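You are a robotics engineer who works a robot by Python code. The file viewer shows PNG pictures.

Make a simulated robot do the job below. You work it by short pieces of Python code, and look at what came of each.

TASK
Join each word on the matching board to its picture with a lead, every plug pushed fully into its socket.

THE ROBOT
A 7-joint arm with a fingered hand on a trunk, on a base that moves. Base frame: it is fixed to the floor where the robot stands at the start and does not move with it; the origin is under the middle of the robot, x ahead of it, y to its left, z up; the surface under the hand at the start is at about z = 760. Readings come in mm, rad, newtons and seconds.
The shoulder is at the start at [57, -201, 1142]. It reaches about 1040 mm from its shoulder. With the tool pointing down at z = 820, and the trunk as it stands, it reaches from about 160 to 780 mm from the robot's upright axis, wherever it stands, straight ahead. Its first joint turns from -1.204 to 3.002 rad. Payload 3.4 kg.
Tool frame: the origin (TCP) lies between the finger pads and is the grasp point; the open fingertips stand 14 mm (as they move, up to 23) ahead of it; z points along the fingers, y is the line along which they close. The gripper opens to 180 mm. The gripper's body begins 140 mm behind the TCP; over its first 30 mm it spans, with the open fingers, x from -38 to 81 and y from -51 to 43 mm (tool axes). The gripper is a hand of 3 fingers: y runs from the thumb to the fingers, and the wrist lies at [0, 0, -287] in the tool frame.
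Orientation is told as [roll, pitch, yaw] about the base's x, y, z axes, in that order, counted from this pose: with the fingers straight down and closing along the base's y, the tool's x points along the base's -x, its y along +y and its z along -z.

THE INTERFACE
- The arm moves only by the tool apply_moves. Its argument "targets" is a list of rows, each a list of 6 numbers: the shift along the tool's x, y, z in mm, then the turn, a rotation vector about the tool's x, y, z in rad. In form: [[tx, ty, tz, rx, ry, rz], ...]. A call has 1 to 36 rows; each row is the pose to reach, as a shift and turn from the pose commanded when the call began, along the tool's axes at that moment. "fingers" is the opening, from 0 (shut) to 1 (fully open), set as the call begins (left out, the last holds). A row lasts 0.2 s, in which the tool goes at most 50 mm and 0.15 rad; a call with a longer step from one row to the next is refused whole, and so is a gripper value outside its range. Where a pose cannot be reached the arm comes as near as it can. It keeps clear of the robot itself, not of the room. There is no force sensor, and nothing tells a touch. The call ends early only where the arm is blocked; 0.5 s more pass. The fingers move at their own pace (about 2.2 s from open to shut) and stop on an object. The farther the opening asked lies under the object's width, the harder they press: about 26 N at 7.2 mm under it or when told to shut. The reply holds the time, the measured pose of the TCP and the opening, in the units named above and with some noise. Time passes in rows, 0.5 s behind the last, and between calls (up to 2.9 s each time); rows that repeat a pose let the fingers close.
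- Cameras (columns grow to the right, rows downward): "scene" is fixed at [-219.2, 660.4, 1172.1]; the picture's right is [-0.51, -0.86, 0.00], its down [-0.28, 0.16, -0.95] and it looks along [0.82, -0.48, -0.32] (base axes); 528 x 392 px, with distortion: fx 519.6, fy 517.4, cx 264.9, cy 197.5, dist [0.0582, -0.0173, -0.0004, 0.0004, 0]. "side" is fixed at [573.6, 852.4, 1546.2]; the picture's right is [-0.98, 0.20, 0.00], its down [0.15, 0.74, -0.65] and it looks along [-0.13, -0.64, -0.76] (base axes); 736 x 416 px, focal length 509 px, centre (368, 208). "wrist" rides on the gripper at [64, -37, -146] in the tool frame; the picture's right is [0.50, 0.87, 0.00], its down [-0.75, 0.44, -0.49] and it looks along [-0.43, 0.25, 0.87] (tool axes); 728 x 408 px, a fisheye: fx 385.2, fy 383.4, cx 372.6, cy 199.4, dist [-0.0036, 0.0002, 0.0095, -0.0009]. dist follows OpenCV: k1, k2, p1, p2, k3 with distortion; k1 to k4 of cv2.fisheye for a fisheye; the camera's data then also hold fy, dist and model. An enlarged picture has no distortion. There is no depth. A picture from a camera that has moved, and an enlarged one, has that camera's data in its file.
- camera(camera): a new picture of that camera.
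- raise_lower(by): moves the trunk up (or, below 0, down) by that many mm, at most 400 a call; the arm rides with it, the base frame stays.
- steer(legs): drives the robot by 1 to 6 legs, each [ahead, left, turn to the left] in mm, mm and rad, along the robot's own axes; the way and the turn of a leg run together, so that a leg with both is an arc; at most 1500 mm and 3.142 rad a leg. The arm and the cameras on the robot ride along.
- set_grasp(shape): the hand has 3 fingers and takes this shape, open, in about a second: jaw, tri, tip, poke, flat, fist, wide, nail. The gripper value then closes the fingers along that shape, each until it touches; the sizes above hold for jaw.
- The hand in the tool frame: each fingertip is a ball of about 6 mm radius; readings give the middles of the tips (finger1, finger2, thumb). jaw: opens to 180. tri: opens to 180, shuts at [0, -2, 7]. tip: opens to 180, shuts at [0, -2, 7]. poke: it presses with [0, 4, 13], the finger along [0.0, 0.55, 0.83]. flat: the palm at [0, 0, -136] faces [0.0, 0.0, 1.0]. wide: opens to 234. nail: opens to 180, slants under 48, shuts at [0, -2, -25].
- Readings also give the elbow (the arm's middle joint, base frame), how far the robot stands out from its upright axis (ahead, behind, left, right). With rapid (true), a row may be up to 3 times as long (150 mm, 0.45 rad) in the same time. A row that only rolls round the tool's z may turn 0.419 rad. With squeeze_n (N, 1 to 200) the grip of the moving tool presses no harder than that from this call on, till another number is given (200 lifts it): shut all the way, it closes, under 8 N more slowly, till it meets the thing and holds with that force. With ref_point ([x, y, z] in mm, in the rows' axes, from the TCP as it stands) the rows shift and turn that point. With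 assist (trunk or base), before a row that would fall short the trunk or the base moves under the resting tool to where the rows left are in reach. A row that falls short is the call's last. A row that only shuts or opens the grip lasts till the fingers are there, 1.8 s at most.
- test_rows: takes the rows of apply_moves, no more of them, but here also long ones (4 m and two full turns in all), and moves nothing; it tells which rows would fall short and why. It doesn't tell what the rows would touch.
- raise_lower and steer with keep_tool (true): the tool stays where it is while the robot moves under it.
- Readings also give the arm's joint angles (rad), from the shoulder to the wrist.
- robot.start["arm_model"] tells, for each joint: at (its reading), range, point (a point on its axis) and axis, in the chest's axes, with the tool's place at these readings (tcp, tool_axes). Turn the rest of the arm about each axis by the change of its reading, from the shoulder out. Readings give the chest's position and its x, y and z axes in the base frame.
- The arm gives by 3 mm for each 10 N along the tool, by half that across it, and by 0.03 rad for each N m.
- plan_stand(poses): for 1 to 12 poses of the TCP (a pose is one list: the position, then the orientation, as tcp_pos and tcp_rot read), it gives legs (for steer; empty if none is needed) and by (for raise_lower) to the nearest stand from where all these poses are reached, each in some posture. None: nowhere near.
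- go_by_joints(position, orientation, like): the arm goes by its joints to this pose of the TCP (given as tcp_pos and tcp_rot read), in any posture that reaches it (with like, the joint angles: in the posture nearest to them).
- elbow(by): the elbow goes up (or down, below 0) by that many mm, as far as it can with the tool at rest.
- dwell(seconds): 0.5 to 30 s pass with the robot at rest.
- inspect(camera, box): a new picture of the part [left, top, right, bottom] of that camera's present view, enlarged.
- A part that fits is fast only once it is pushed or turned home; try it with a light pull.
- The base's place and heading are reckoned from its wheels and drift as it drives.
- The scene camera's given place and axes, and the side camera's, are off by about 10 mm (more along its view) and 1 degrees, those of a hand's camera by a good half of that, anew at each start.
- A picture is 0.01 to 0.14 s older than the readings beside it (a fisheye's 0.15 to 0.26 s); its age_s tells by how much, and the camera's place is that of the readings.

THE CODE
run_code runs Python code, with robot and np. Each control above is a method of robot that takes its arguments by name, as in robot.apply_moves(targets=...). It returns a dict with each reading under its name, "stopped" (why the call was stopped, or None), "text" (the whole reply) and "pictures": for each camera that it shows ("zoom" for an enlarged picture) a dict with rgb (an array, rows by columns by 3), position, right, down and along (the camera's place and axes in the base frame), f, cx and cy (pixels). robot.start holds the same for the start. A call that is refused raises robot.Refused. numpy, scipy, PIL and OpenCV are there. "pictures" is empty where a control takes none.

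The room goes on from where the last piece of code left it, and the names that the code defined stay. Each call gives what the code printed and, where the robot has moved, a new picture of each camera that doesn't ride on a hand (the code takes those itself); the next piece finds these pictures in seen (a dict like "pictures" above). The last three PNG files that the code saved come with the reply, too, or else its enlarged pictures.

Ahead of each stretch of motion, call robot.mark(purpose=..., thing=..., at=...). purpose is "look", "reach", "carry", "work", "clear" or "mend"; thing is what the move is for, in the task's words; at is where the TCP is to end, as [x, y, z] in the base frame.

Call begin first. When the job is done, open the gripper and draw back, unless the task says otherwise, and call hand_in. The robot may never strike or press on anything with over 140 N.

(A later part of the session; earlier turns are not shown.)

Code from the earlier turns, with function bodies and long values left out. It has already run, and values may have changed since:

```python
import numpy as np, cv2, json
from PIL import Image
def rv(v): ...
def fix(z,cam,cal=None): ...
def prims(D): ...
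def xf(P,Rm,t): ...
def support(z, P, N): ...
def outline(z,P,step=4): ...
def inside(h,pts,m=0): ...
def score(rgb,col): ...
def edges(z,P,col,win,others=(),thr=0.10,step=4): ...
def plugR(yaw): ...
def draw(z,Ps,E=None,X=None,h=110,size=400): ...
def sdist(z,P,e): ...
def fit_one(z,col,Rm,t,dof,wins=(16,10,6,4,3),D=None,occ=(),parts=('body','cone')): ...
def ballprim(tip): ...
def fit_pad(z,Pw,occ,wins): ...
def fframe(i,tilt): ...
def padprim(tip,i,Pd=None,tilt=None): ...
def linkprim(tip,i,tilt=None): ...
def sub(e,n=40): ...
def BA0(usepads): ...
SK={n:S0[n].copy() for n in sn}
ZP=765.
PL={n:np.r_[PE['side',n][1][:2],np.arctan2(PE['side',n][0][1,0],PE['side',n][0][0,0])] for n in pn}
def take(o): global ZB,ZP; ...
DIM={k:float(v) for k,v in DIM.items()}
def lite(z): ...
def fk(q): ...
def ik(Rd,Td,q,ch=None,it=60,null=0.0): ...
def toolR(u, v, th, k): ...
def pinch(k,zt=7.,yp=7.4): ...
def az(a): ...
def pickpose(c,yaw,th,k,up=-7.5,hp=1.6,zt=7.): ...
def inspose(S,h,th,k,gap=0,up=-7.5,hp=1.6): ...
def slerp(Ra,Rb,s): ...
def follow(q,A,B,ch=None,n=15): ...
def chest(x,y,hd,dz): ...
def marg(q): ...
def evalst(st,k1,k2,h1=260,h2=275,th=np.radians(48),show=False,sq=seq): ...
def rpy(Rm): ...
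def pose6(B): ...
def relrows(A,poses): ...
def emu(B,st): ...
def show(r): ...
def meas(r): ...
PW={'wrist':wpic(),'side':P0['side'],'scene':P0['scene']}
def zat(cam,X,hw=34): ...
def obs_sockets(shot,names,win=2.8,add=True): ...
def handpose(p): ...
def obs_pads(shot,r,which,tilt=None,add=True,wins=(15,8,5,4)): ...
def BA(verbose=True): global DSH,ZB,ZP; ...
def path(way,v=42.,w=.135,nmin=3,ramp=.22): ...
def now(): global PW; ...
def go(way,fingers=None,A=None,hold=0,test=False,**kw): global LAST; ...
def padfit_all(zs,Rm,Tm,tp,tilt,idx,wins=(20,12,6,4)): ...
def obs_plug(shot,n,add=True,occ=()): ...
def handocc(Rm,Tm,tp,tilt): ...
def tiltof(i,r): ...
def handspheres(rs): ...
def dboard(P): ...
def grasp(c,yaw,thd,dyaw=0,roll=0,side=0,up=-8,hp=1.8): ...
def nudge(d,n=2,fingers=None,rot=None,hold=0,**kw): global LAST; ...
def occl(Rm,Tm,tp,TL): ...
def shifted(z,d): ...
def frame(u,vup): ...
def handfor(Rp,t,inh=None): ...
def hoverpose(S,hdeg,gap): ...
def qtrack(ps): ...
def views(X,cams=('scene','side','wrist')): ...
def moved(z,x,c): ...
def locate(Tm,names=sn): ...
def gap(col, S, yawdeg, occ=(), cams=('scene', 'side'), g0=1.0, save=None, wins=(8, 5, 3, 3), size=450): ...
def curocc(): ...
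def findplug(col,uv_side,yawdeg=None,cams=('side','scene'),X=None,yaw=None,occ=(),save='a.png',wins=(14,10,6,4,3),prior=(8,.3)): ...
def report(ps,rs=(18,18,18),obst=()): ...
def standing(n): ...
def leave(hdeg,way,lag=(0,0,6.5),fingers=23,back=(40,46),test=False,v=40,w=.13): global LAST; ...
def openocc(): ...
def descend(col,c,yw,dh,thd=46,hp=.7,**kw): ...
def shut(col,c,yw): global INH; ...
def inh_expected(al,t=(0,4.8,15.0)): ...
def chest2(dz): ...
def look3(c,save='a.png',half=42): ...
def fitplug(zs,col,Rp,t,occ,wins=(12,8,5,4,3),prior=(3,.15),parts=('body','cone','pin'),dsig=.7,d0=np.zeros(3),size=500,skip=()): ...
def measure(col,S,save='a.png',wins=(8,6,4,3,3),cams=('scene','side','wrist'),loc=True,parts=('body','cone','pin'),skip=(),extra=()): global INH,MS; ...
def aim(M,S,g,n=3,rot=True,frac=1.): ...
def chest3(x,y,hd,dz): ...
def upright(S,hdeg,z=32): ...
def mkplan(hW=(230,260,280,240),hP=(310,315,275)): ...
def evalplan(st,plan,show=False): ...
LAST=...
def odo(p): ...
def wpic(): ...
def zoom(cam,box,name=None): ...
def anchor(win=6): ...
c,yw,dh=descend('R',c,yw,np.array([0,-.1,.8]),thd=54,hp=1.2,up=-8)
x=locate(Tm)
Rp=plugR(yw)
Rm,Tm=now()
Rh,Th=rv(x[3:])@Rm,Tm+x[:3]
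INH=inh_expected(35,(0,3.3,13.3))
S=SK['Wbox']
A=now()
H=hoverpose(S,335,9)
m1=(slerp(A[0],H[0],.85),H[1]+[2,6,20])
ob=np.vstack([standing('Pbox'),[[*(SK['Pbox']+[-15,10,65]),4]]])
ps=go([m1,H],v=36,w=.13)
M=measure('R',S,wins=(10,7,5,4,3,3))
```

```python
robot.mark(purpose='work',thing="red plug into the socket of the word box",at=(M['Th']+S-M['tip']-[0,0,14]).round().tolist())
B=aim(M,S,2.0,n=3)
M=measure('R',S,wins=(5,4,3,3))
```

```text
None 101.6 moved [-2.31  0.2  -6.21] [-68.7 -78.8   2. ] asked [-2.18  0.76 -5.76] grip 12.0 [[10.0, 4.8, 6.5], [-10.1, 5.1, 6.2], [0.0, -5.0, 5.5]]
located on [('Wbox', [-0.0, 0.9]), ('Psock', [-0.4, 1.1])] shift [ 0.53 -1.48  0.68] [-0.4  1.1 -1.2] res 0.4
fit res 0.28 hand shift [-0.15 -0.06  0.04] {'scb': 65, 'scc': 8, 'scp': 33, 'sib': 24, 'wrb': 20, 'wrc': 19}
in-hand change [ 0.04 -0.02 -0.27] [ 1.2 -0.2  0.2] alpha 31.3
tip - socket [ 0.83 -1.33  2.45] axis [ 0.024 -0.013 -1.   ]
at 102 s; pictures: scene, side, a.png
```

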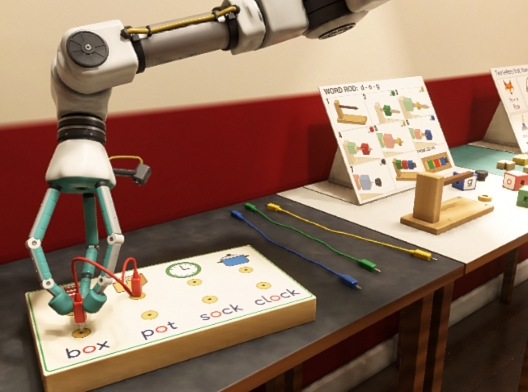

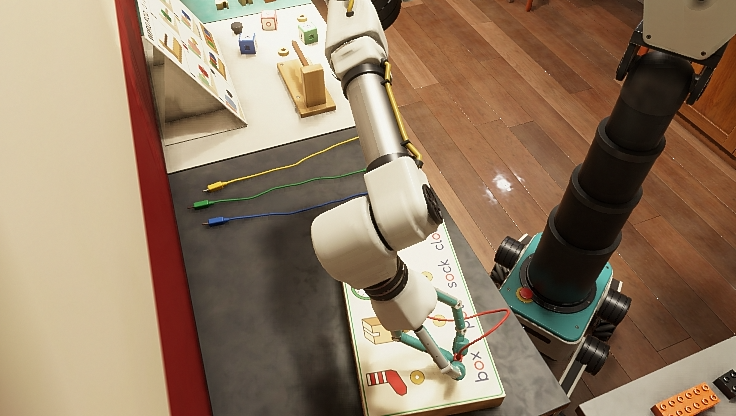

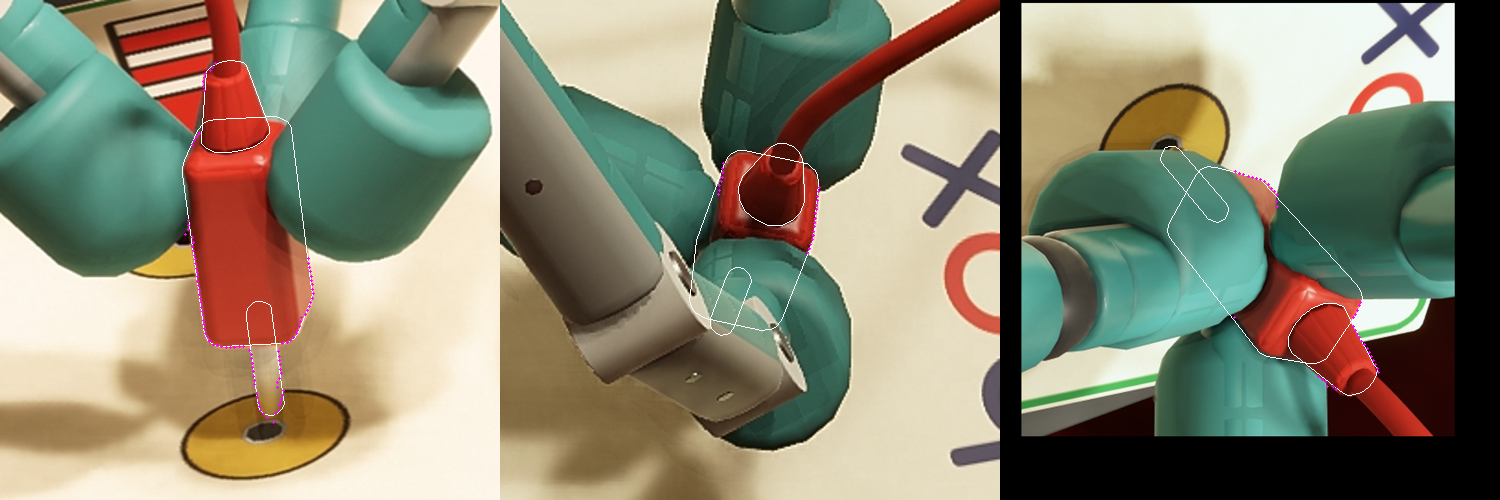

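```python
B=nudge([-.6,1.2,-1.4],n=1)
M=measure('R',S,wins=(5,4,3,3))
```

```text
None 102.6 moved [-1.35  1.13 -1.35] [0.8 2.6 0.7] asked [-0.6  1.2 -1.4] grip 11.4 [[10.0, 4.8, 6.5], [-10.1, 5.1, 6.2], [0.0, -5.0, 5.5]]
located on [('Wbox', [0.0, 0.4]), ('Psock', [-0.3, 0.4])] shift [ 0.42 -0.88  0.7 ] [-0.3  0.2  0.1] res 0.3
fit res 0.29 hand shift [-0.23 -0.12  0.07] {'scb': 64, 'scc': 3, 'scp': 34, 'sib': 24, 'wrb': 23, 'wrc': 18}
in-hand change [ 0.04 -0.16  0.07] [-0.9 -0.2  0.5] alpha 30.4
tip - socket [-1.18  0.32  0.93] axis [ 0.008 -0.007 -1.   ]
at 103 s; pictures: scene, side, a.png
```

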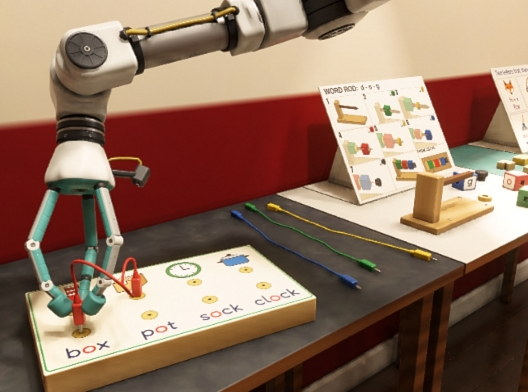

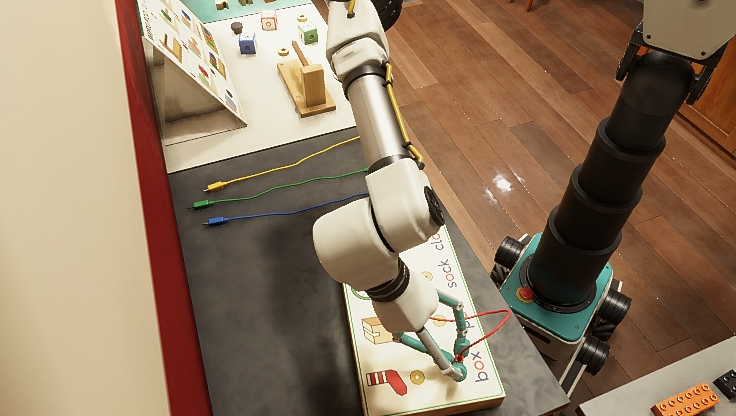

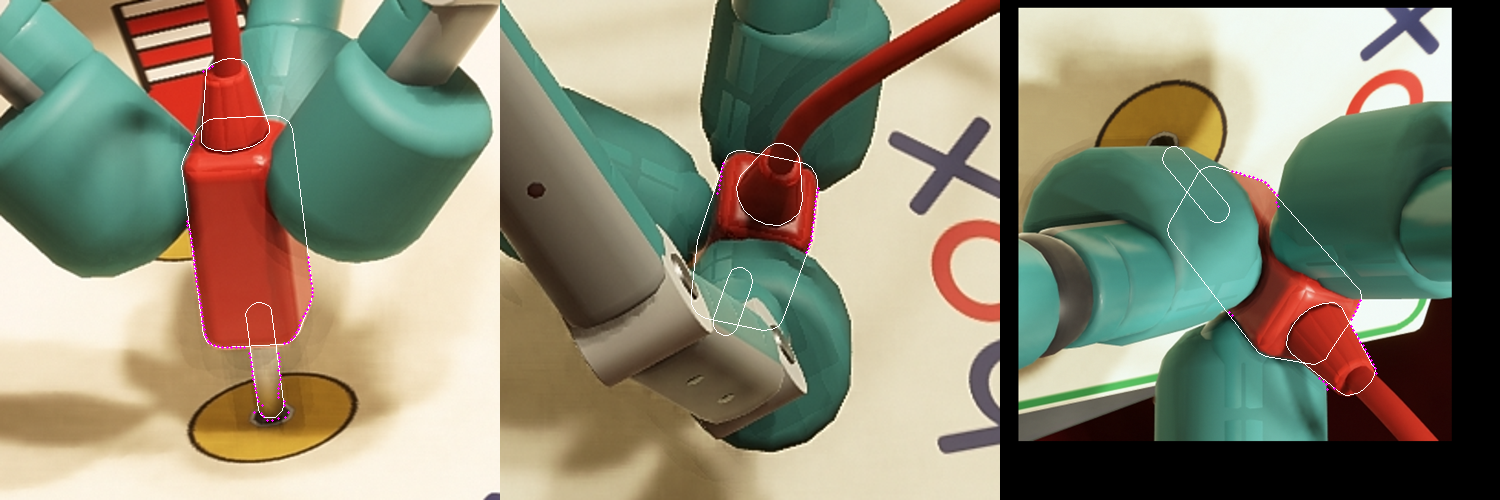

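```python
z=M['zs'][2][1]; Pw=[xf(v,M['Rp'],M['t']) for v in prims(DIM).values()]
a=draw(z,[],None,S,90,600); b=draw(z,Pw[1:2],None,S,90,600)
z2=M['zs'][0][1]; c_=draw(z2,[],None,S+[0,0,4],45,600)
Image.fromarray(np.hstack([a,b,c_])).save('a.png')
```

```text
at 103 s; pictures: a.png
```

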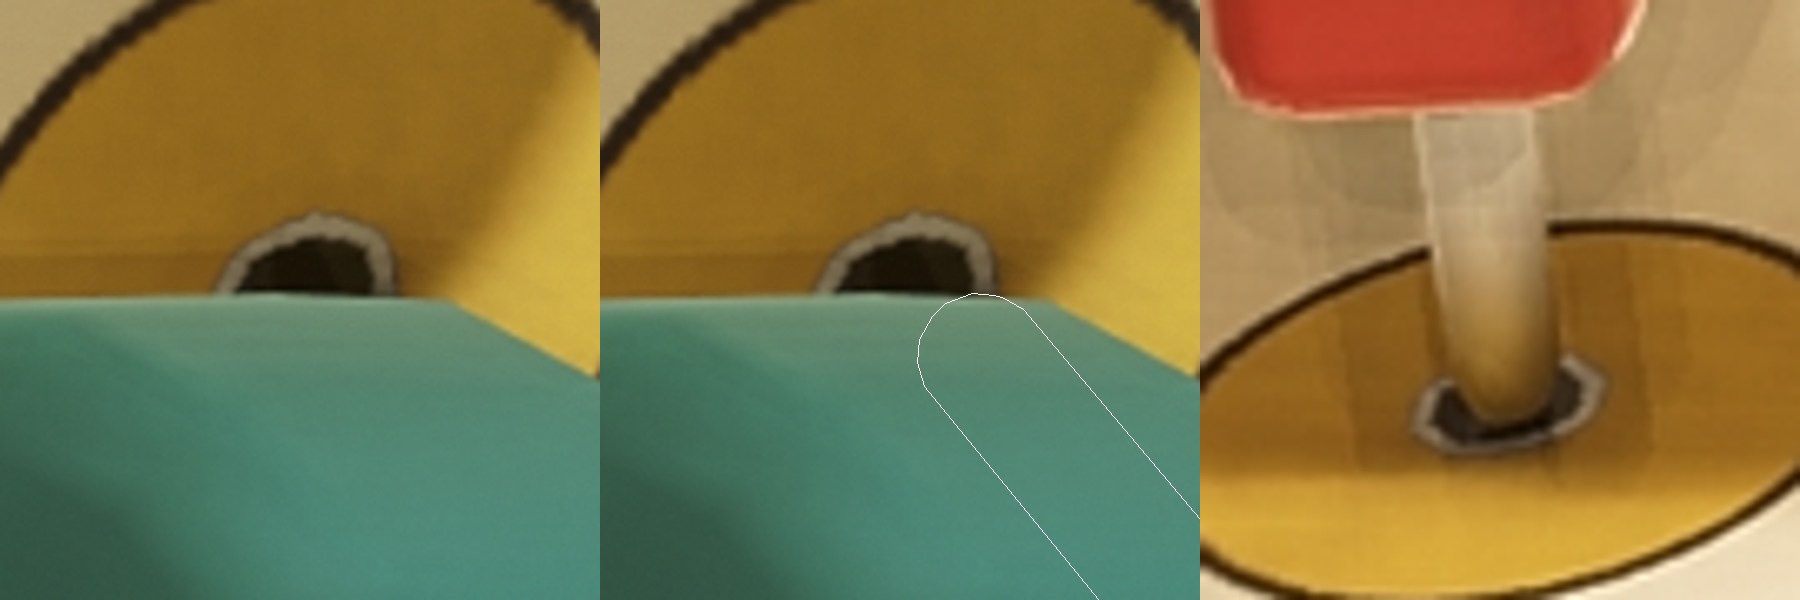

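```python
def push(lat,down,step=2.5):
    global LAST
    A=now(); lat=np.r_[lat[:2],0.]; ds=[lat] if np.linalg.norm(lat)>.45 else []
    n=int(np.ceil(down/step)); ds+=[lat+[0,0,-down*s] for s in np.arange(1,n+1)/n]
    LAST=robot.apply_moves(targets=[[*map(float,A[0].T@d),0,0,0] for d in ds]); B=now()
    print(LAST['stopped'],LAST['time'],'moved',(B[1]-A[1]).round(2),'asked',ds[-1].round(2),'grip',LAST['grip_width'],LAST['fingertips'])
push([1.05,-.3],8.5)
M=measure('R',S,wins=(8,5,4,3,3),parts=('body','cone'))
```

```text
None 104.4 moved [ 2.61 -0.85 -7.59] asked [ 1.05 -0.3  -8.5 ] grip 12.4 [[10.0, 4.8, 6.5], [-10.1, 5.1, 6.2], [0.0, -5.0, 5.5]]
located on [('Wbox', [0.9, 0.3]), ('Psock', [0.4, 0.2])] shift [-0.24 -0.98  0.95] [-0.2  0.1  0.6] res 0.3
fit res 0.2 hand shift [-0.17 -0.03  0.08] {'scb': 64, 'scc': 3, 'sib': 23, 'wrb': 22, 'wrc': 20}
in-hand change [-0.2   0.45 -0.23] [-0.4 -0.3  0.2] alpha 30.0
tip - socket [ 0.6  -0.03 -5.98] axis [ 0.005 -0.    -1.   ]
at 104 s; pictures: scene, side, a.png
```

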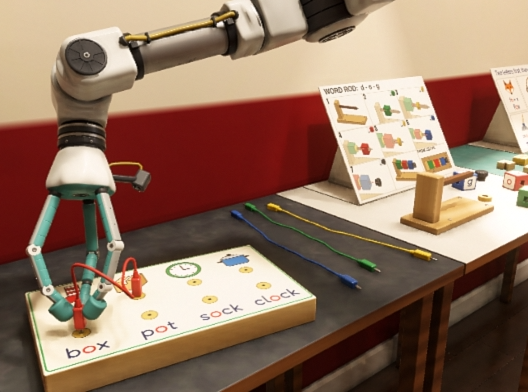

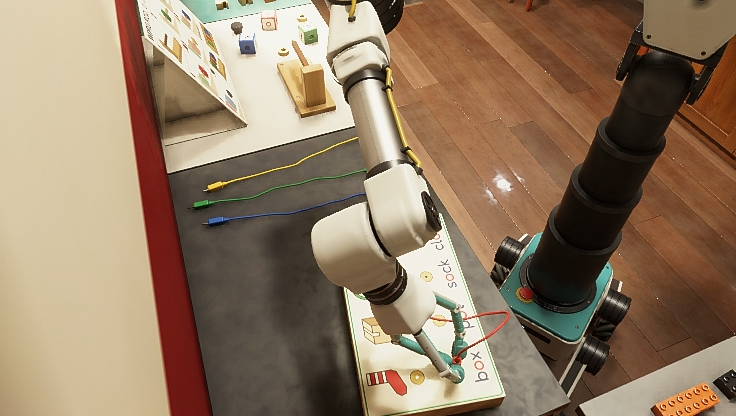

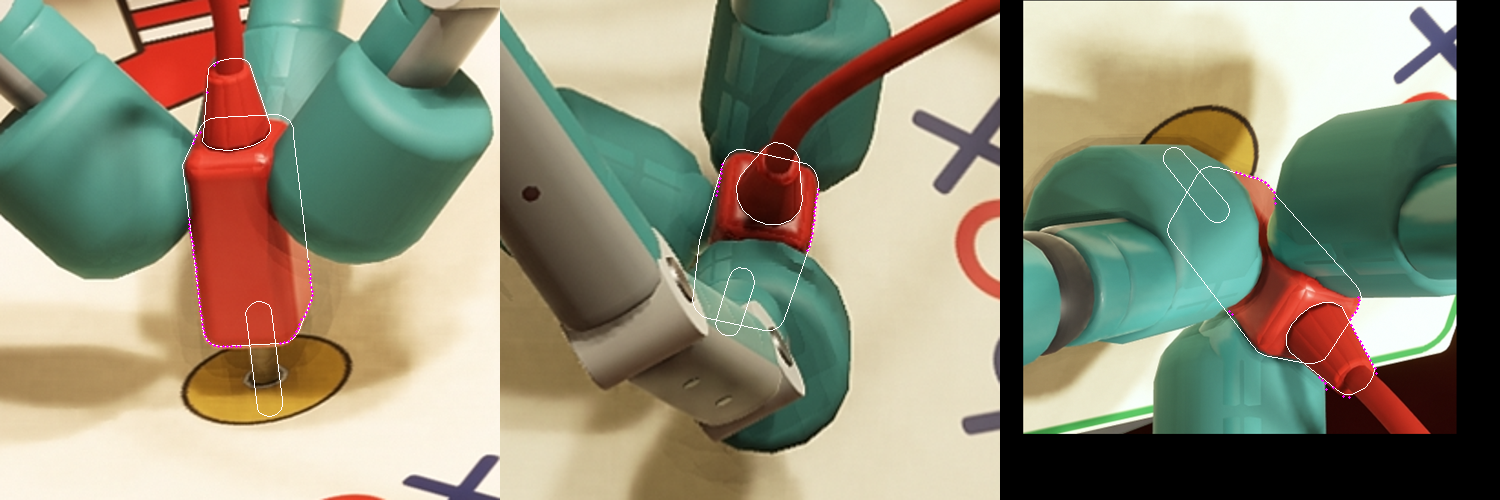

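```python
B=nudge([-1.0,.4,-12.0],n=5)
gap('R',S,335,curocc(),save='b.png',g0=1)
M=measure('R',S,wins=(8,5,4,3,3),parts=('body','cone'))
```

```text
None 106.1 moved [-0.91 -0.64 -9.99] [-0.7 -0.3 -0.6] asked [ -1.    0.4 -12. ] grip 11.9 [[10.0, 5.8, 5.9], [-9.4, 5.9, 6.3], [-0.3, -4.3, 4.4]]
gap 0.56 yaw 335.0 lean [-1.3 -0.6] [-0.04  0.1 ] res 0.29 {'scb': 83, 'scc': 18, 'sib': 30}
located on [] shift [0. 0. 0.] [0. 0. 0.] res None
fit res 0.51 hand shift [ 0.3  -0.09 -0.71] {'scb': 54, 'sib': 25, 'wrb': 22, 'wrc': 25}
in-hand change [ 0.16  1.4  -0.05] [ 0.   2.4 -3.5] alpha 29.9
tip - socket [ -0.81   0.48 -16.99] axis [ 0.002 -0.006 -1.   ]
at 106 s; pictures: scene, side, b.png, a.png
```

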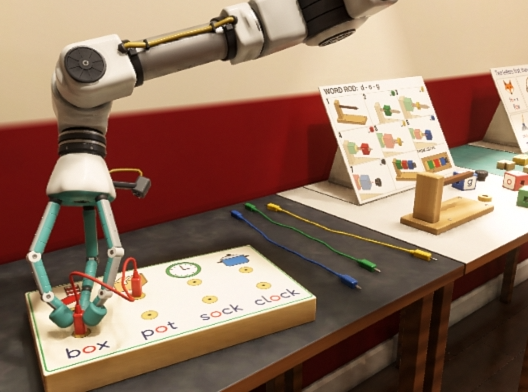

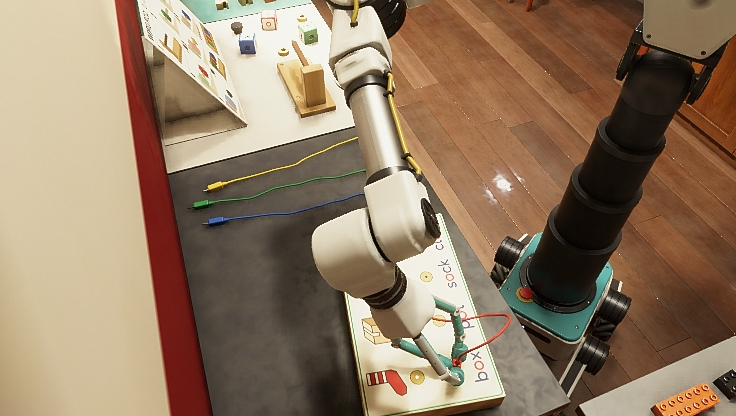

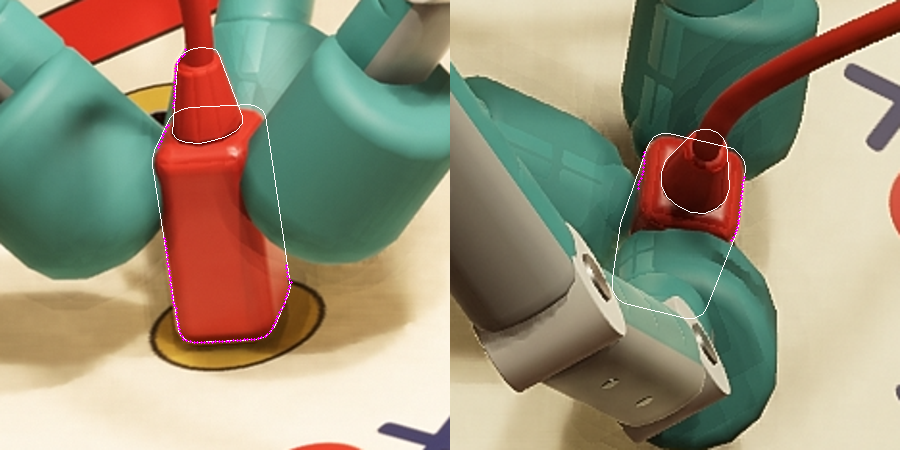

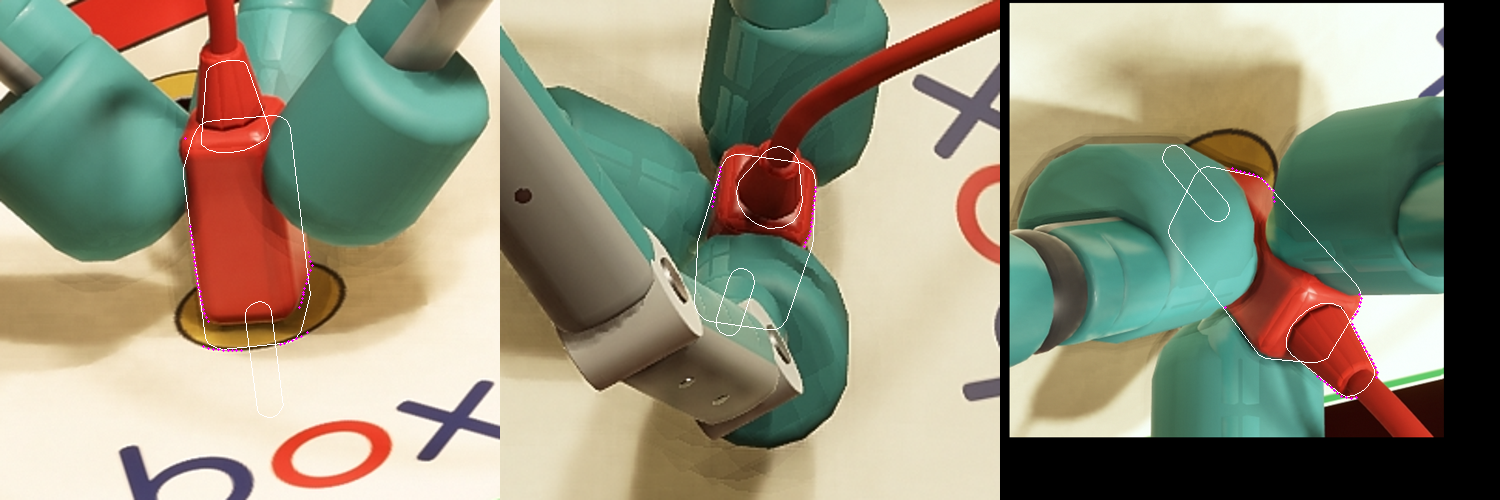

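```python
B=nudge([0,0,-1.8],n=1)
gap('R',S,335,curocc(),save='b.png',g0=.5,wins=(4,3,3))
```

```text
None 106.9 moved [ 0.12  0.09 -0.42] [-0.1 -0.2  0. ] asked [ 0.   0.  -1.8] grip 12.2 [[10.0, 5.8, 5.9], [-9.4, 5.5, 4.3], [-0.6, -2.9, 4.0]]
gap 0.55 yaw 335.0 lean [-1.4 -0.4] [-0.01  0.13] res 0.26 {'scb': 83, 'scc': 12, 'sib': 29}
at 107 s; pictures: scene, side, b.png
```

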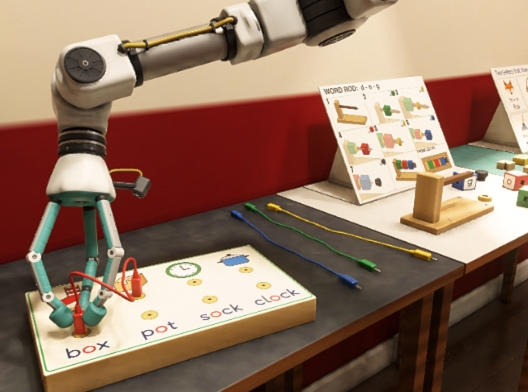

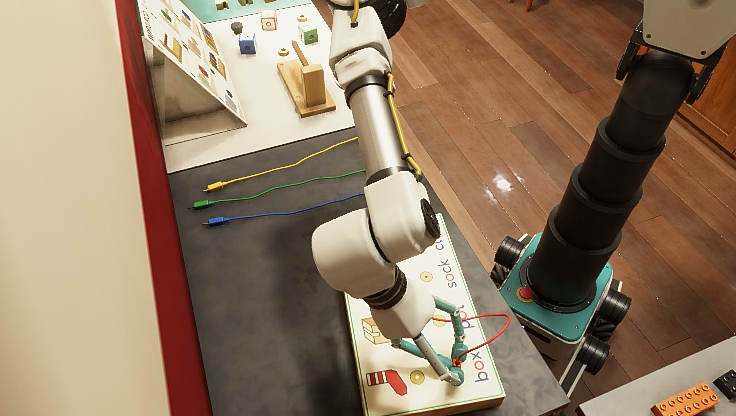

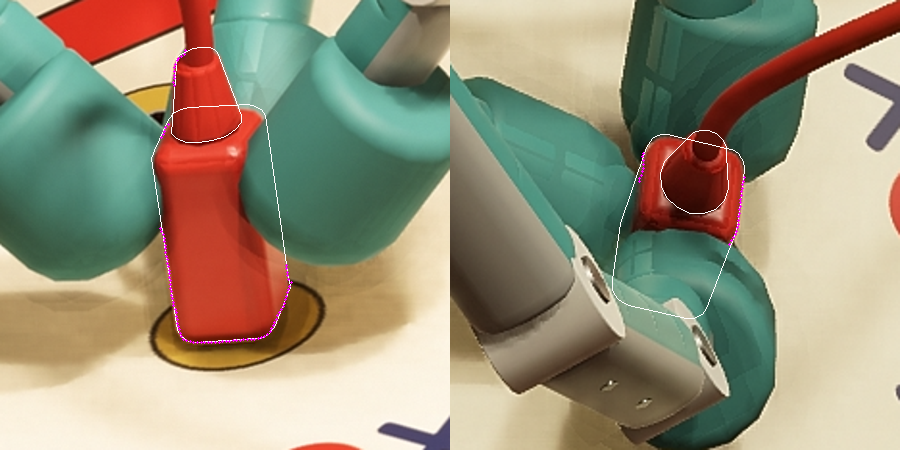

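```python
YAWS={'Rbox':335}
c,yw,_=findplug('B',None,X=np.r_[PL['Bn'][:2],ZP],yaw=PL['Bn'][2],cams=('scene',),wins=(6,4,3,3))
c,yw=np.r_[PL['Bn'][:2],ZP],PL['Bn'][2]; print(c,np.degrees(yw))
G=grasp(c,yw,54,hp=.9,up=-8.5); pre=(G[0],G[1]+[0,0,22]-4*az(yw)); A=now()
m1=(slerp(A[0],G[0],.2),np.array([425,480,935.])); m2=(slerp(A[0],G[0],.9),pre[1]+[12,35,60])
ps=leave(335,[m1,m2,pre],lag=(0,0,5),back=(20,58),test=True); qtrack(ps+[G]); report(ps+[G],obst=[('Pbox',np.vstack([standing('Pbox'),[[*(SK['Pbox']+[-15,10,65]),4]]])),('Wbox',standing('Wbox'))])
```

```text
plug [372.5 148.4 766.7] yaw -178.5 hand shift [0. 0. 0.] res 0.27 {'scb': 89, 'scp': 22, 'scc': 18}
[372.42  149.128 766.706] -177.86979401066523
NOT MOVED 28 every row is in reach
fingertips at the last pose, as now bent (base frame): [[383.0, 160.0, 791.0], [384.0, 141.0, 792.0], [379.0, 150.0, 799.0]]
q end [ 0.99  1.04 -1.72  1.31  2.2  -1.49  0.73] min margin 0.42 elbow [ 436.  -16. 1216.] wrist [614. 158. 946.]
[391. 563. 822.] board 0 table 40 Pbox 44 Wbox 1
[392. 562. 824.] board 3 table 43 Pbox 44 Wbox 1
[395. 562. 832.] board 10 table 50 Pbox 46 Wbox 2
[401. 560. 854.] board 33 table 73 Pbox 44 Wbox 9
[412. 550. 888.] board 67 table 107 Pbox 43 Wbox 38
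[418. 531. 912.] board 91 table 131 Pbox 37 Wbox 63
[422. 514. 924.] board 104 table 144 Pbox 38 Wbox 80
[424. 498. 932.] board 112 table 152 Pbox 44 Wbox 93
[425. 483. 935.] board 116 table 156 Pbox 51 Wbox 104
[425. 469. 935.] board 117 table 157 Pbox 50 Wbox 113
[425. 454. 934.] board 117 table 157 Pbox 51 Wbox 124
[424. 438. 933.] board 114 table 154 Pbox 57 Wbox 136
[424. 421. 932.] board 112 table 152 Pbox 68 Wbox 151
[423. 403. 930.] board 109 table 149 Pbox 81 Wbox 167
[422. 384. 927.] board 105 table 145 Pbox 97 Wbox 184
[420. 363. 924.] board 101 table 141 Pbox 113 Wbox 195
[418. 342. 919.] board 96 table 136 Pbox 130 Wbox 206
[416. 320. 914.] board 91 table 131 Pbox 140 Wbox 219
[414. 298. 908.] board 84 table 125 Pbox 152 Wbox 233
[412. 276. 901.] board 78 table 118 Pbox 162 Wbox 246
[409. 254. 893.] board 71 table 110 Pbox 173 Wbox 259
[406. 233. 884.] board 70 table 102 Pbox 184 Wbox 274
[403. 213. 875.] board 68 table 93 Pbox 198 Wbox 290
[400. 194. 865.] board 65 table 84 Pbox 213 Wbox 306
[396. 177. 852.] board 58 table 72 Pbox 229 Wbox 322
[391. 162. 825.] board 50 table 46 Pbox 242 Wbox 337
[387. 153. 806.] board 45 table 28 Pbox 247 Wbox 342
[386. 150. 800.] board 46 table 22 Pbox 248 Wbox 343
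[382. 149. 778.] board 43 table -0 Pbox 242 Wbox 337
at 107 s; pictures: scene, side, a.png
```

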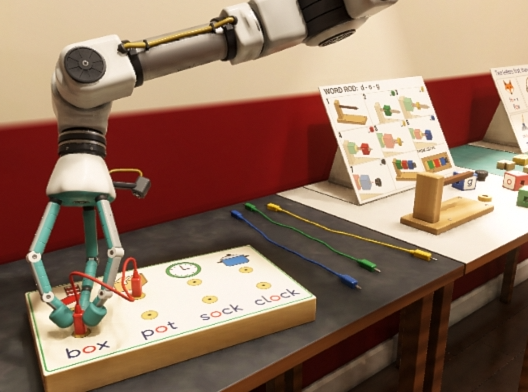

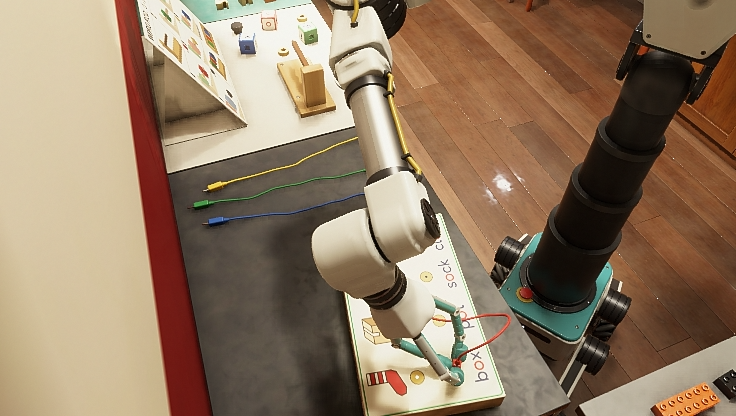

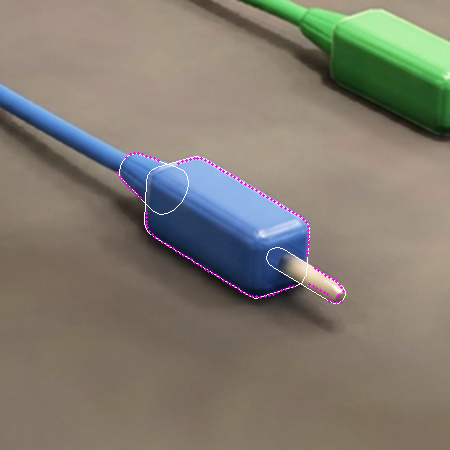

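```python
robot.mark(purpose='reach',thing="blue lead's near plug",at=pre[1].round().tolist())
ps=leave(335,[m1,m2,pre],lag=(0,0,5),back=(20,58))
gap('R',SK['Wbox'],335,save='b.png',g0=.4,wins=(5,3,3))
c,yw,dh=findplug('B',None,X=c,yaw=yw,cams=('side','scene','wrist'),occ=openocc(),wins=(8,5,4,3))
```

```text
{'stopped': None, 'time': 113.7, 'tcp_pos': [385.0, 149.6, 799.6], 'tcp_rot': [-0.945, 0.001, -1.529], 'grip_width': 24.7, 'fingertips': [[15.1, 9.0, 7.6], [-16.1, 9.8, 6.8], [-0.5, -16.7, 6.6]], 'joint angles': [1.086, 1.087, -1.803, 1.391, 2.231, -1.485, 0.756], 'elbow': [440.1, -21.4, 1239.1], 'robot x, y, heading': [-67.4, 233.5, 0.74], 'chest position': [-57.9, 228.1, 1342.2]}
rows 28 off aim [-2.28  0.14 -2.02] [1.2 1.7 1.2]
gap 0.38 yaw 337.0 lean [-0.7 -1. ] [0.08 0.05] res 0.33 {'scb': 158, 'scc': 36, 'sib': 118, 'sic': 6}
plug [372.6 148.3 766.7] yaw -178.8 hand shift [ 0.56 -0.2   2.41] res 0.3 {'sib': 60, 'sip': 35, 'sic': 12, 'scb': 89, 'scp': 22, 'scc': 6, 'wrb': 67, 'wrp': 23, 'wrc': 27}
at 114 s; pictures: scene, side, b.png, a.png
```

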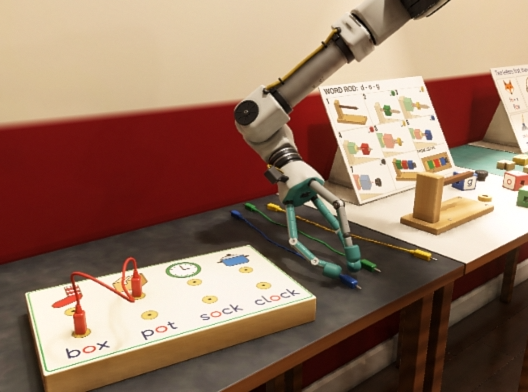

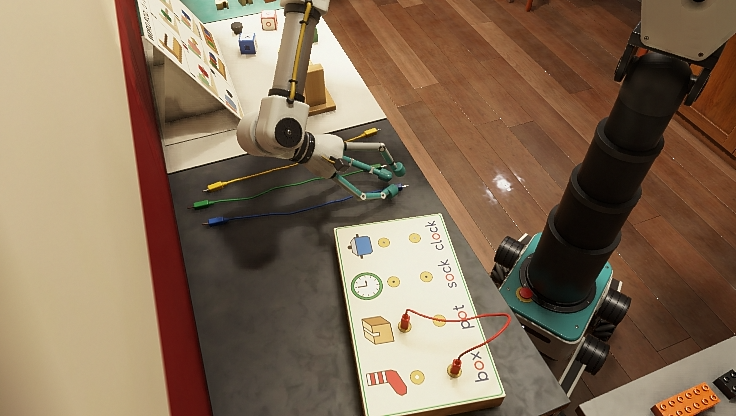

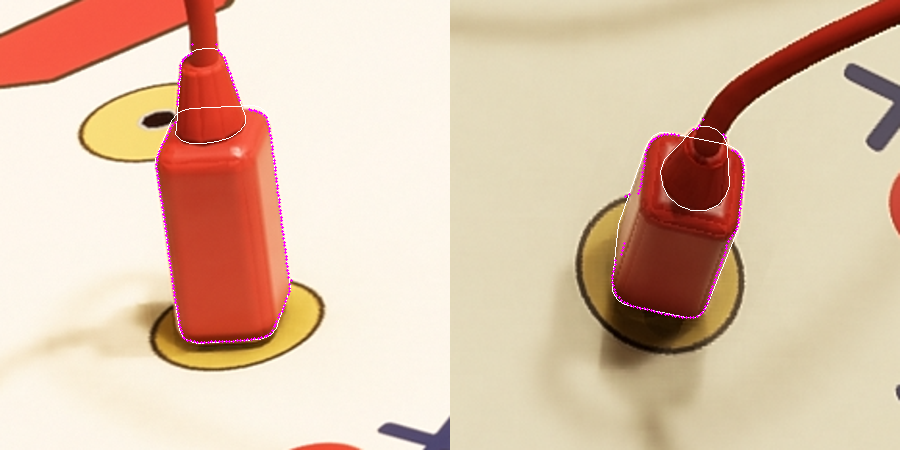

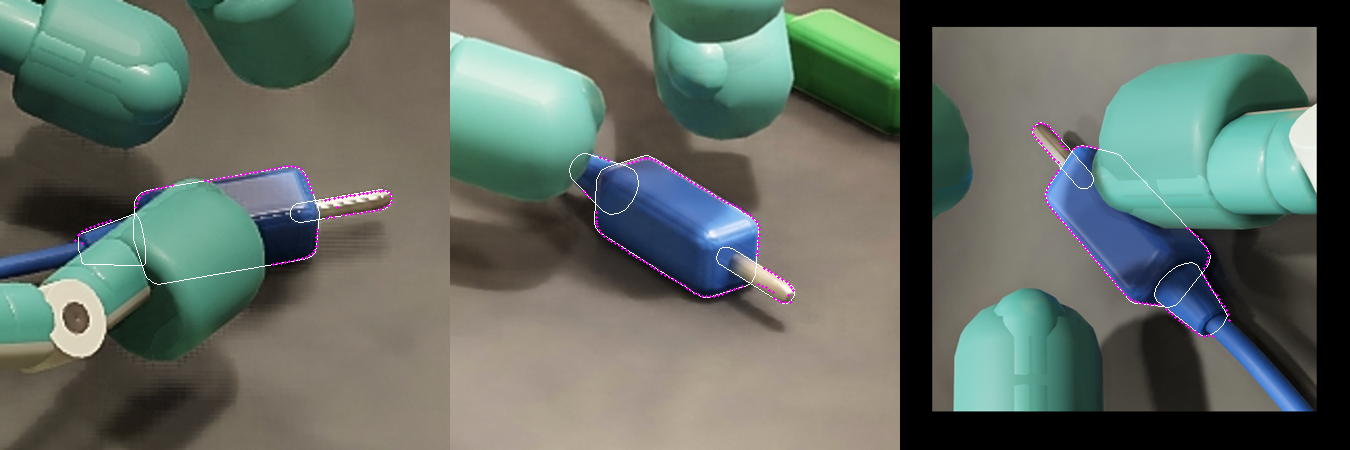

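```python
def unbias(dh,c):
    v=fix(PW['wrist'],'wrist')['position']-c; return dh-1.9*v/np.linalg.norm(v)
def descend(col,c,yw,dh,thd=54,hp=-.1,up=-8.8,**kw):
    G=grasp(c,yw,thd,hp=hp,up=up,**kw)
    go([(G[0],G[1]-.7*unbias(dh,c))],v=9,w=.03)
    c2,y2,d2=findplug(col,None,X=c,yaw=yw,cams=('side','scene','wrist'),occ=openocc(),wins=(6,4,3))
    d2=unbias(d2,c2); Rm,Tm=now(); tp=((np.array(LAST['fingertips'])@Rm.T+Tm+d2-c2)@plugR(y2)); print('tips in plug frame\n',tp.round(1))
    return c2,y2,d2,tp
robot.mark(purpose='reach',thing="blue lead's near plug",at=grasp(c,yw,54)[1].round().tolist())
c,yw,dh,tp=descend('B',c,yw,dh)
```

```text
{'stopped': None, 'time': 115.2, 'tcp_pos': [383.9, 148.8, 777.3], 'tcp_rot': [-0.941, 0.003, -1.555], 'grip_width': 24.7, 'fingertips': [[14.9, 8.1, 7.0], [-16.2, 8.3, 6.9], [-0.5, -16.7, 6.6]], 'joint angles': [1.049, 1.051, -1.813, 1.328, 2.248, -1.45, 0.717], 'elbow': [436.0, -11.5, 1228.4], 'robot x, y, heading': [-67.3, 233.5, 0.74], 'chest position': [-58.0, 227.6, 1343.9]}
rows 5 off aim [-0.81  0.54  0.59] [ 4.7 -0.7 -5.3]
plug [372.6 148.3 766.7] yaw -178.7 hand shift [0.68 0.57 2.02] res 0.25 {'sib': 41, 'sip': 35, 'sic': 22, 'scb': 43, 'scp': 22, 'scc': 16, 'wrb': 72, 'wrp': 5, 'wrc': 25}
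tips in plug frame
 [[ -8.4 -16.   -0. ]
 [ -8.4  15.1  -0.3]
 [  5.9  -0.6  20.2]]
at 115 s; pictures: scene, side, a.png
```

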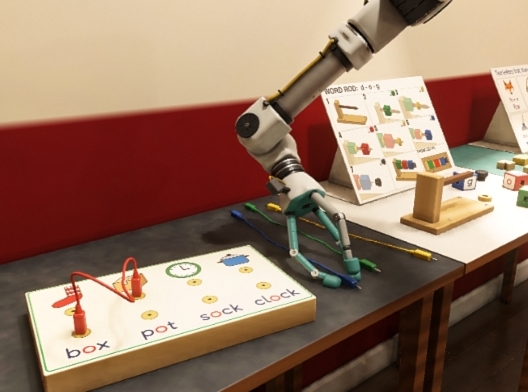

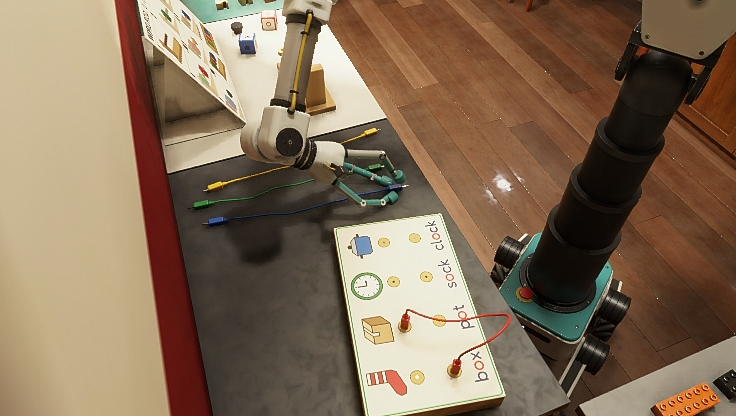

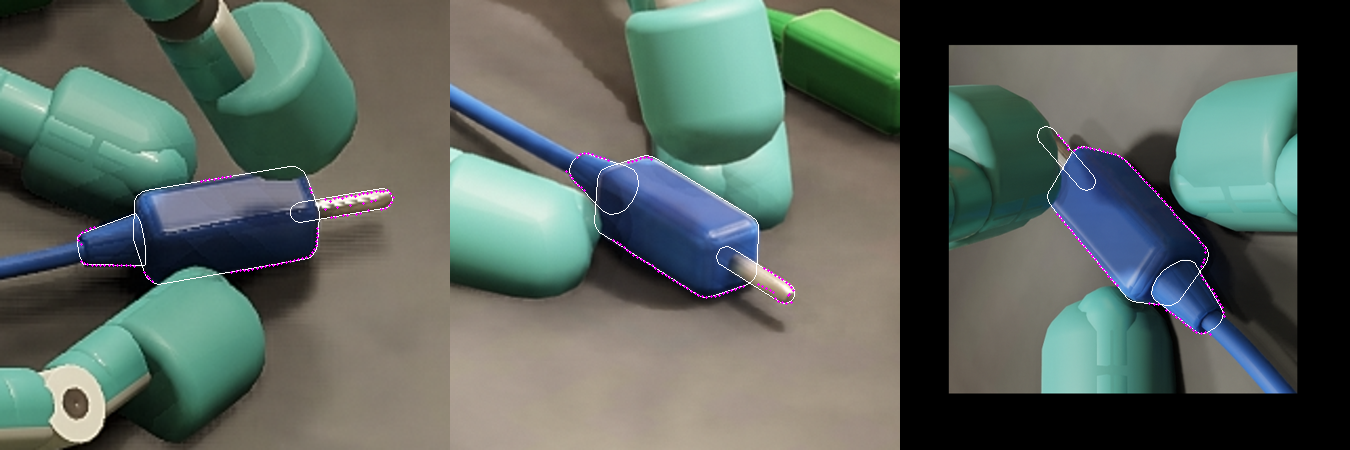

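```python
def close8(c,yw,dh,w=8):
    B=nudge([0,0,0],n=1,fingers=w); Rp=plugR(yw)
    print(((np.array(LAST['fingertips'])@B[0].T+B[1]+dh-c)@Rp).round(1)); look3(c)
close8(c,yw,dh)
INH=inh_expected(32,(0,3.2,14.3)); S=SK['Wsock']; A=now()
for hd in (230,245):
    H=hoverpose(S,hd,9)
    w0=(A[0],A[1]+[0,2,28]); m1=(slerp(A[0],H[0],.3),np.array([392,225,868.])); m2=(slerp(A[0],H[0],.92),H[1]+[2,-18,24])
    ps=go([w0,m1,m2,H],test=True,v=36,w=.12); qtrack(ps)
    print([int(dboard(xf(handspheres((12,12,5)),*p)).min()) for p in ps],[(p[0]@(INH[1]+29*INH[0][:,0])+p[1])[1:].round().tolist() for p in ps])
```

```text
None 116.8 moved [ 0.73 -0.86 -0.52] [-1.4  2.   1. ] asked [0. 0. 0.] grip 13.9 [[10.5, 3.3, 5.7], [-9.6, 2.7, 5.9], [0.3, -3.9, 3.5]]
[[ -7.3 -10.7   4.1]
 [ -6.7   9.4   4.4]
 [ -4.8  -0.5  11.2]]
NOT MOVED 18 every row is in reach
fingertips at the last pose, as now bent (base frame): [[367.0, 398.0, 846.0], [382.0, 385.0, 846.0], [370.0, 386.0, 845.0]]
q end [ 0.86  1.08 -1.84  2.34  0.05 -1.17  1.57] min margin 0.09 elbow [ 421.  -45. 1197.] wrist [ 273.  270. 1092.]
[47, 49, 57, 56, 61, 60, 57, 55, 53, 54, 55, 57, 57, 57, 57, 53, 38, 33] [[148.0, 770.0], [150.0, 791.0], [164.0, 817.0], [182.0, 831.0], [198.0, 838.0], [213.0, 841.0], [226.0, 839.0], [240.0, 837.0], [255.0, 836.0], [271.0, 834.0], [289.0, 833.0], [307.0, 833.0], [326.0, 832.0], [345.0, 832.0], [364.0, 832.0], [381.0, 829.0], [391.0, 814.0], [395.0, 809.0]]
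NOT MOVED 19 every row is in reach
fingertips at the last pose, as now bent (base frame): [[367.0, 395.0, 846.0], [385.0, 387.0, 846.0], [372.0, 384.0, 845.0]]
q end [ 0.83  1.18 -1.79  2.32  0.11 -0.93  1.27] min margin 0.11 elbow [ 414.  -77. 1217.] wrist [ 309.  247. 1092.]
[47, 49, 57, 56, 61, 61, 58, 56, 54, 53, 54, 56, 57, 57, 57, 57, 52, 38, 33] [[148.0, 770.0], [150.0, 791.0], [163.0, 817.0], [180.0, 831.0], [195.0, 838.0], [209.0, 841.0], [221.0, 840.0], [234.0, 838.0], [247.0, 837.0], [262.0, 835.0], [277.0, 834.0], [294.0, 833.0], [311.0, 833.0], [329.0, 832.0], [347.0, 832.0], [365.0, 832.0], [381.0, 828.0], [391.0, 814.0], [395.0, 809.0]]
at 117 s; pictures: scene, side, a.png
```

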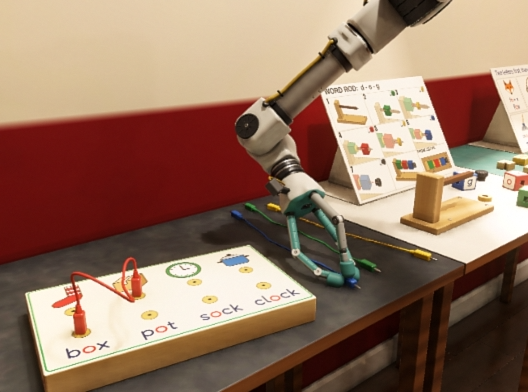

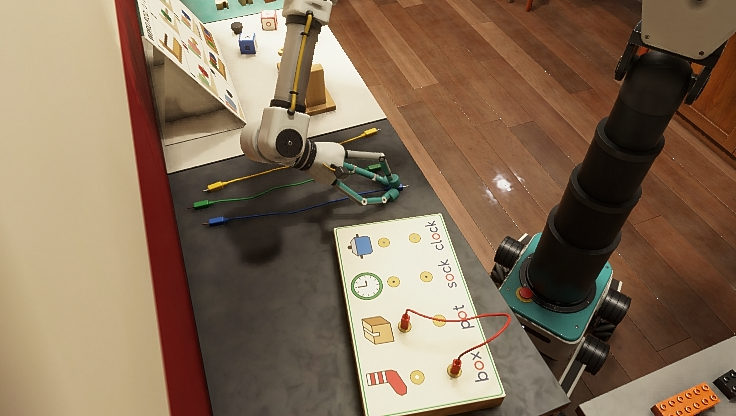

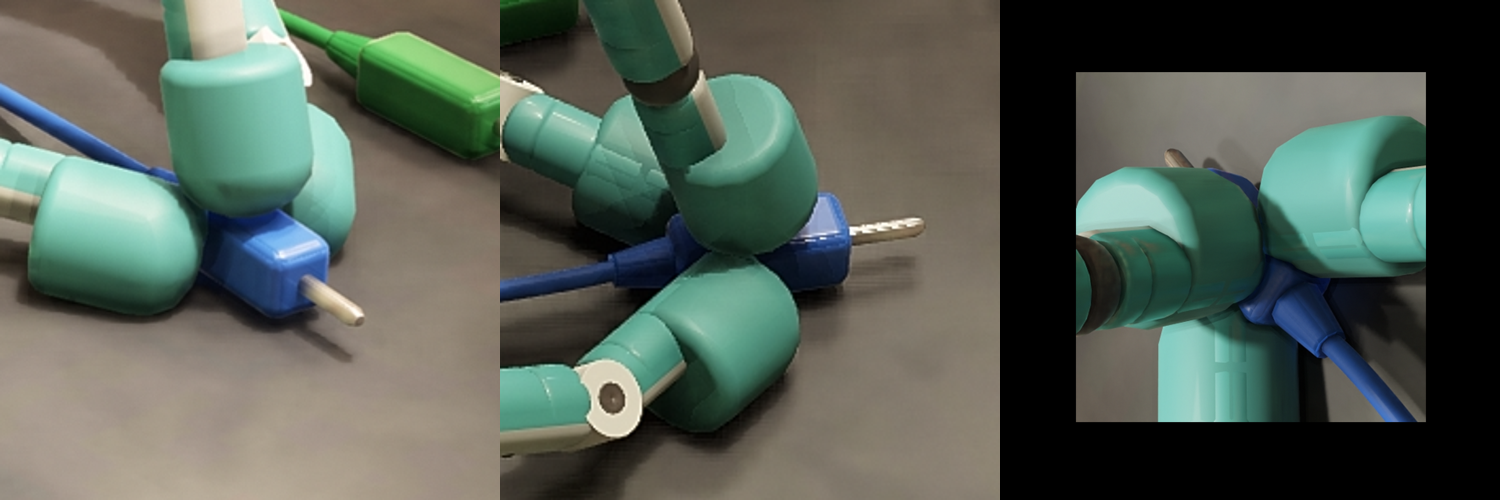

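```python
HD=240; H=hoverpose(S,HD,9)
w0=(A[0],A[1]+[0,2,28]); m1=(slerp(A[0],H[0],.3),np.array([395,228,872.])); m2=(slerp(A[0],H[0],.92),H[1]+[2,-18,24])
robot.mark(purpose='carry',thing="blue lead's near plug to the socket of the word sock",at=H[1].round().tolist())
ps=go([w0,m1,m2,H],v=36,w=.12)
M=measure('B',S,wins=(10,7,5,4,3,3))
```

```text
{'stopped': None, 'time': 121.2, 'tcp_pos': [372.2, 386.8, 850.3], 'tcp_rot': [0.555, 0.0, -0.524], 'grip_width': 11.5, 'fingertips': [[9.2, 3.4, 6.7], [-9.6, 2.7, 5.9], [-0.2, -4.4, 4.4]], 'joint angles': [0.953, 1.147, -1.936, 2.335, 0.061, -1.0, 1.433], 'elbow': [419.4, -53.2, 1227.3], 'robot x, y, heading': [-67.4, 233.5, 0.74], 'chest position': [-59.2, 228.4, 1345.6]}
rows 19 off aim [-1.22  2.11  0.55] [-0.4  1.7  2.3]
located on [('Wbox', [-2.0, -1.1]), ('Wpot', [-1.7, -0.7]), ('Wsock', [-1.6, -0.1]), ('Wclock', [-1.4, 0.9]), ('Psock', [-2.6, -1.2]), ('Pclock', [-2.4, 0.0])] shift [ 0.23 -0.59  1.54] [-2.7 -2.9 -3.6] res 0.6
fit res 0.28 hand shift [0.11 0.1  0.15] {'scb': 28, 'scp': 33, 'sib': 46, 'sip': 5, 'wrb': 8, 'wrc': 26, 'wrp': 2}
in-hand change [-0.28 -1.09  0.08] [-0.7  3.6 -4.3] alpha 31.3
tip - socket [-1.2   1.07 10.58] axis [-0.005  0.014 -1.   ]
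at 121 s; pictures: scene, side, a.png
```

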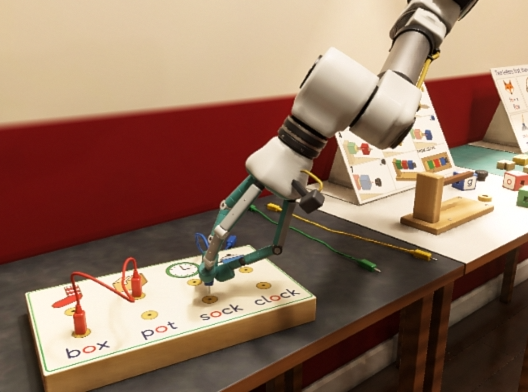

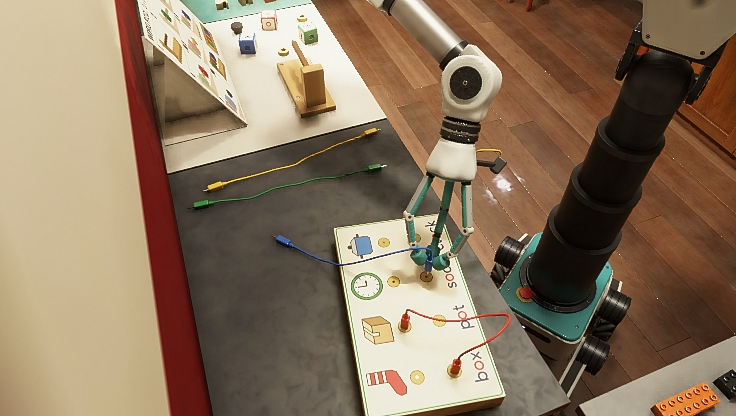

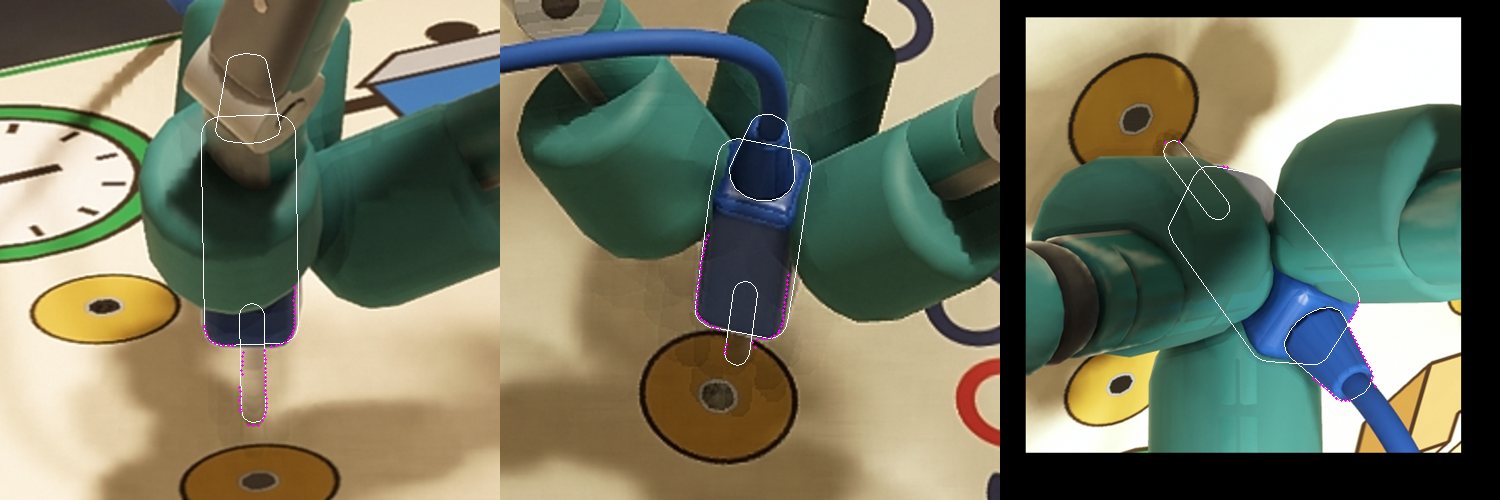

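```python
robot.mark(purpose='work',thing="blue plug into the socket of the word sock",at=(M['Th']+S-M['tip']-[0,0,14]).round().tolist())
B=aim(M,S,1.8,n=3,rot=False)
M=measure('B',S,wins=(5,4,3,3))
```

```text
None 122.5 moved [ 3.43 -2.11 -7.14] [-0.5  2.  -0.6] asked [ 1.2  -1.07 -8.78] grip 12.5 [[9.7, 3.9, 6.7], [-8.1, 3.2, 5.6], [-0.2, -4.4, 4.4]]
located on [('Wbox', [0.4, 2.0]), ('Wpot', [0.7, 1.4]), ('Wsock', [0.9, 0.8]), ('Wclock', [1.2, 0.5]), ('Psock', [0.6, 1.9]), ('Pclock', [0.9, 0.7])] shift [-0.7 -0.4 -0.6] [-2.  -3.3 -4.2] res 1.8
fit res 0.26 hand shift [0.04 0.06 0.13] {'scb': 31, 'scp': 35, 'sib': 40, 'sip': 8, 'wrb': 15, 'wrc': 23, 'wrp': 6}
in-hand change [ 0.31 -0.34 -0.64] [ 1.6 -1.3  1.1] alpha 32.9
tip - socket [ 0.43 -2.07  1.62] axis [-0.012 -0.014 -1.   ]
at 122 s; pictures: scene, side, a.png
```

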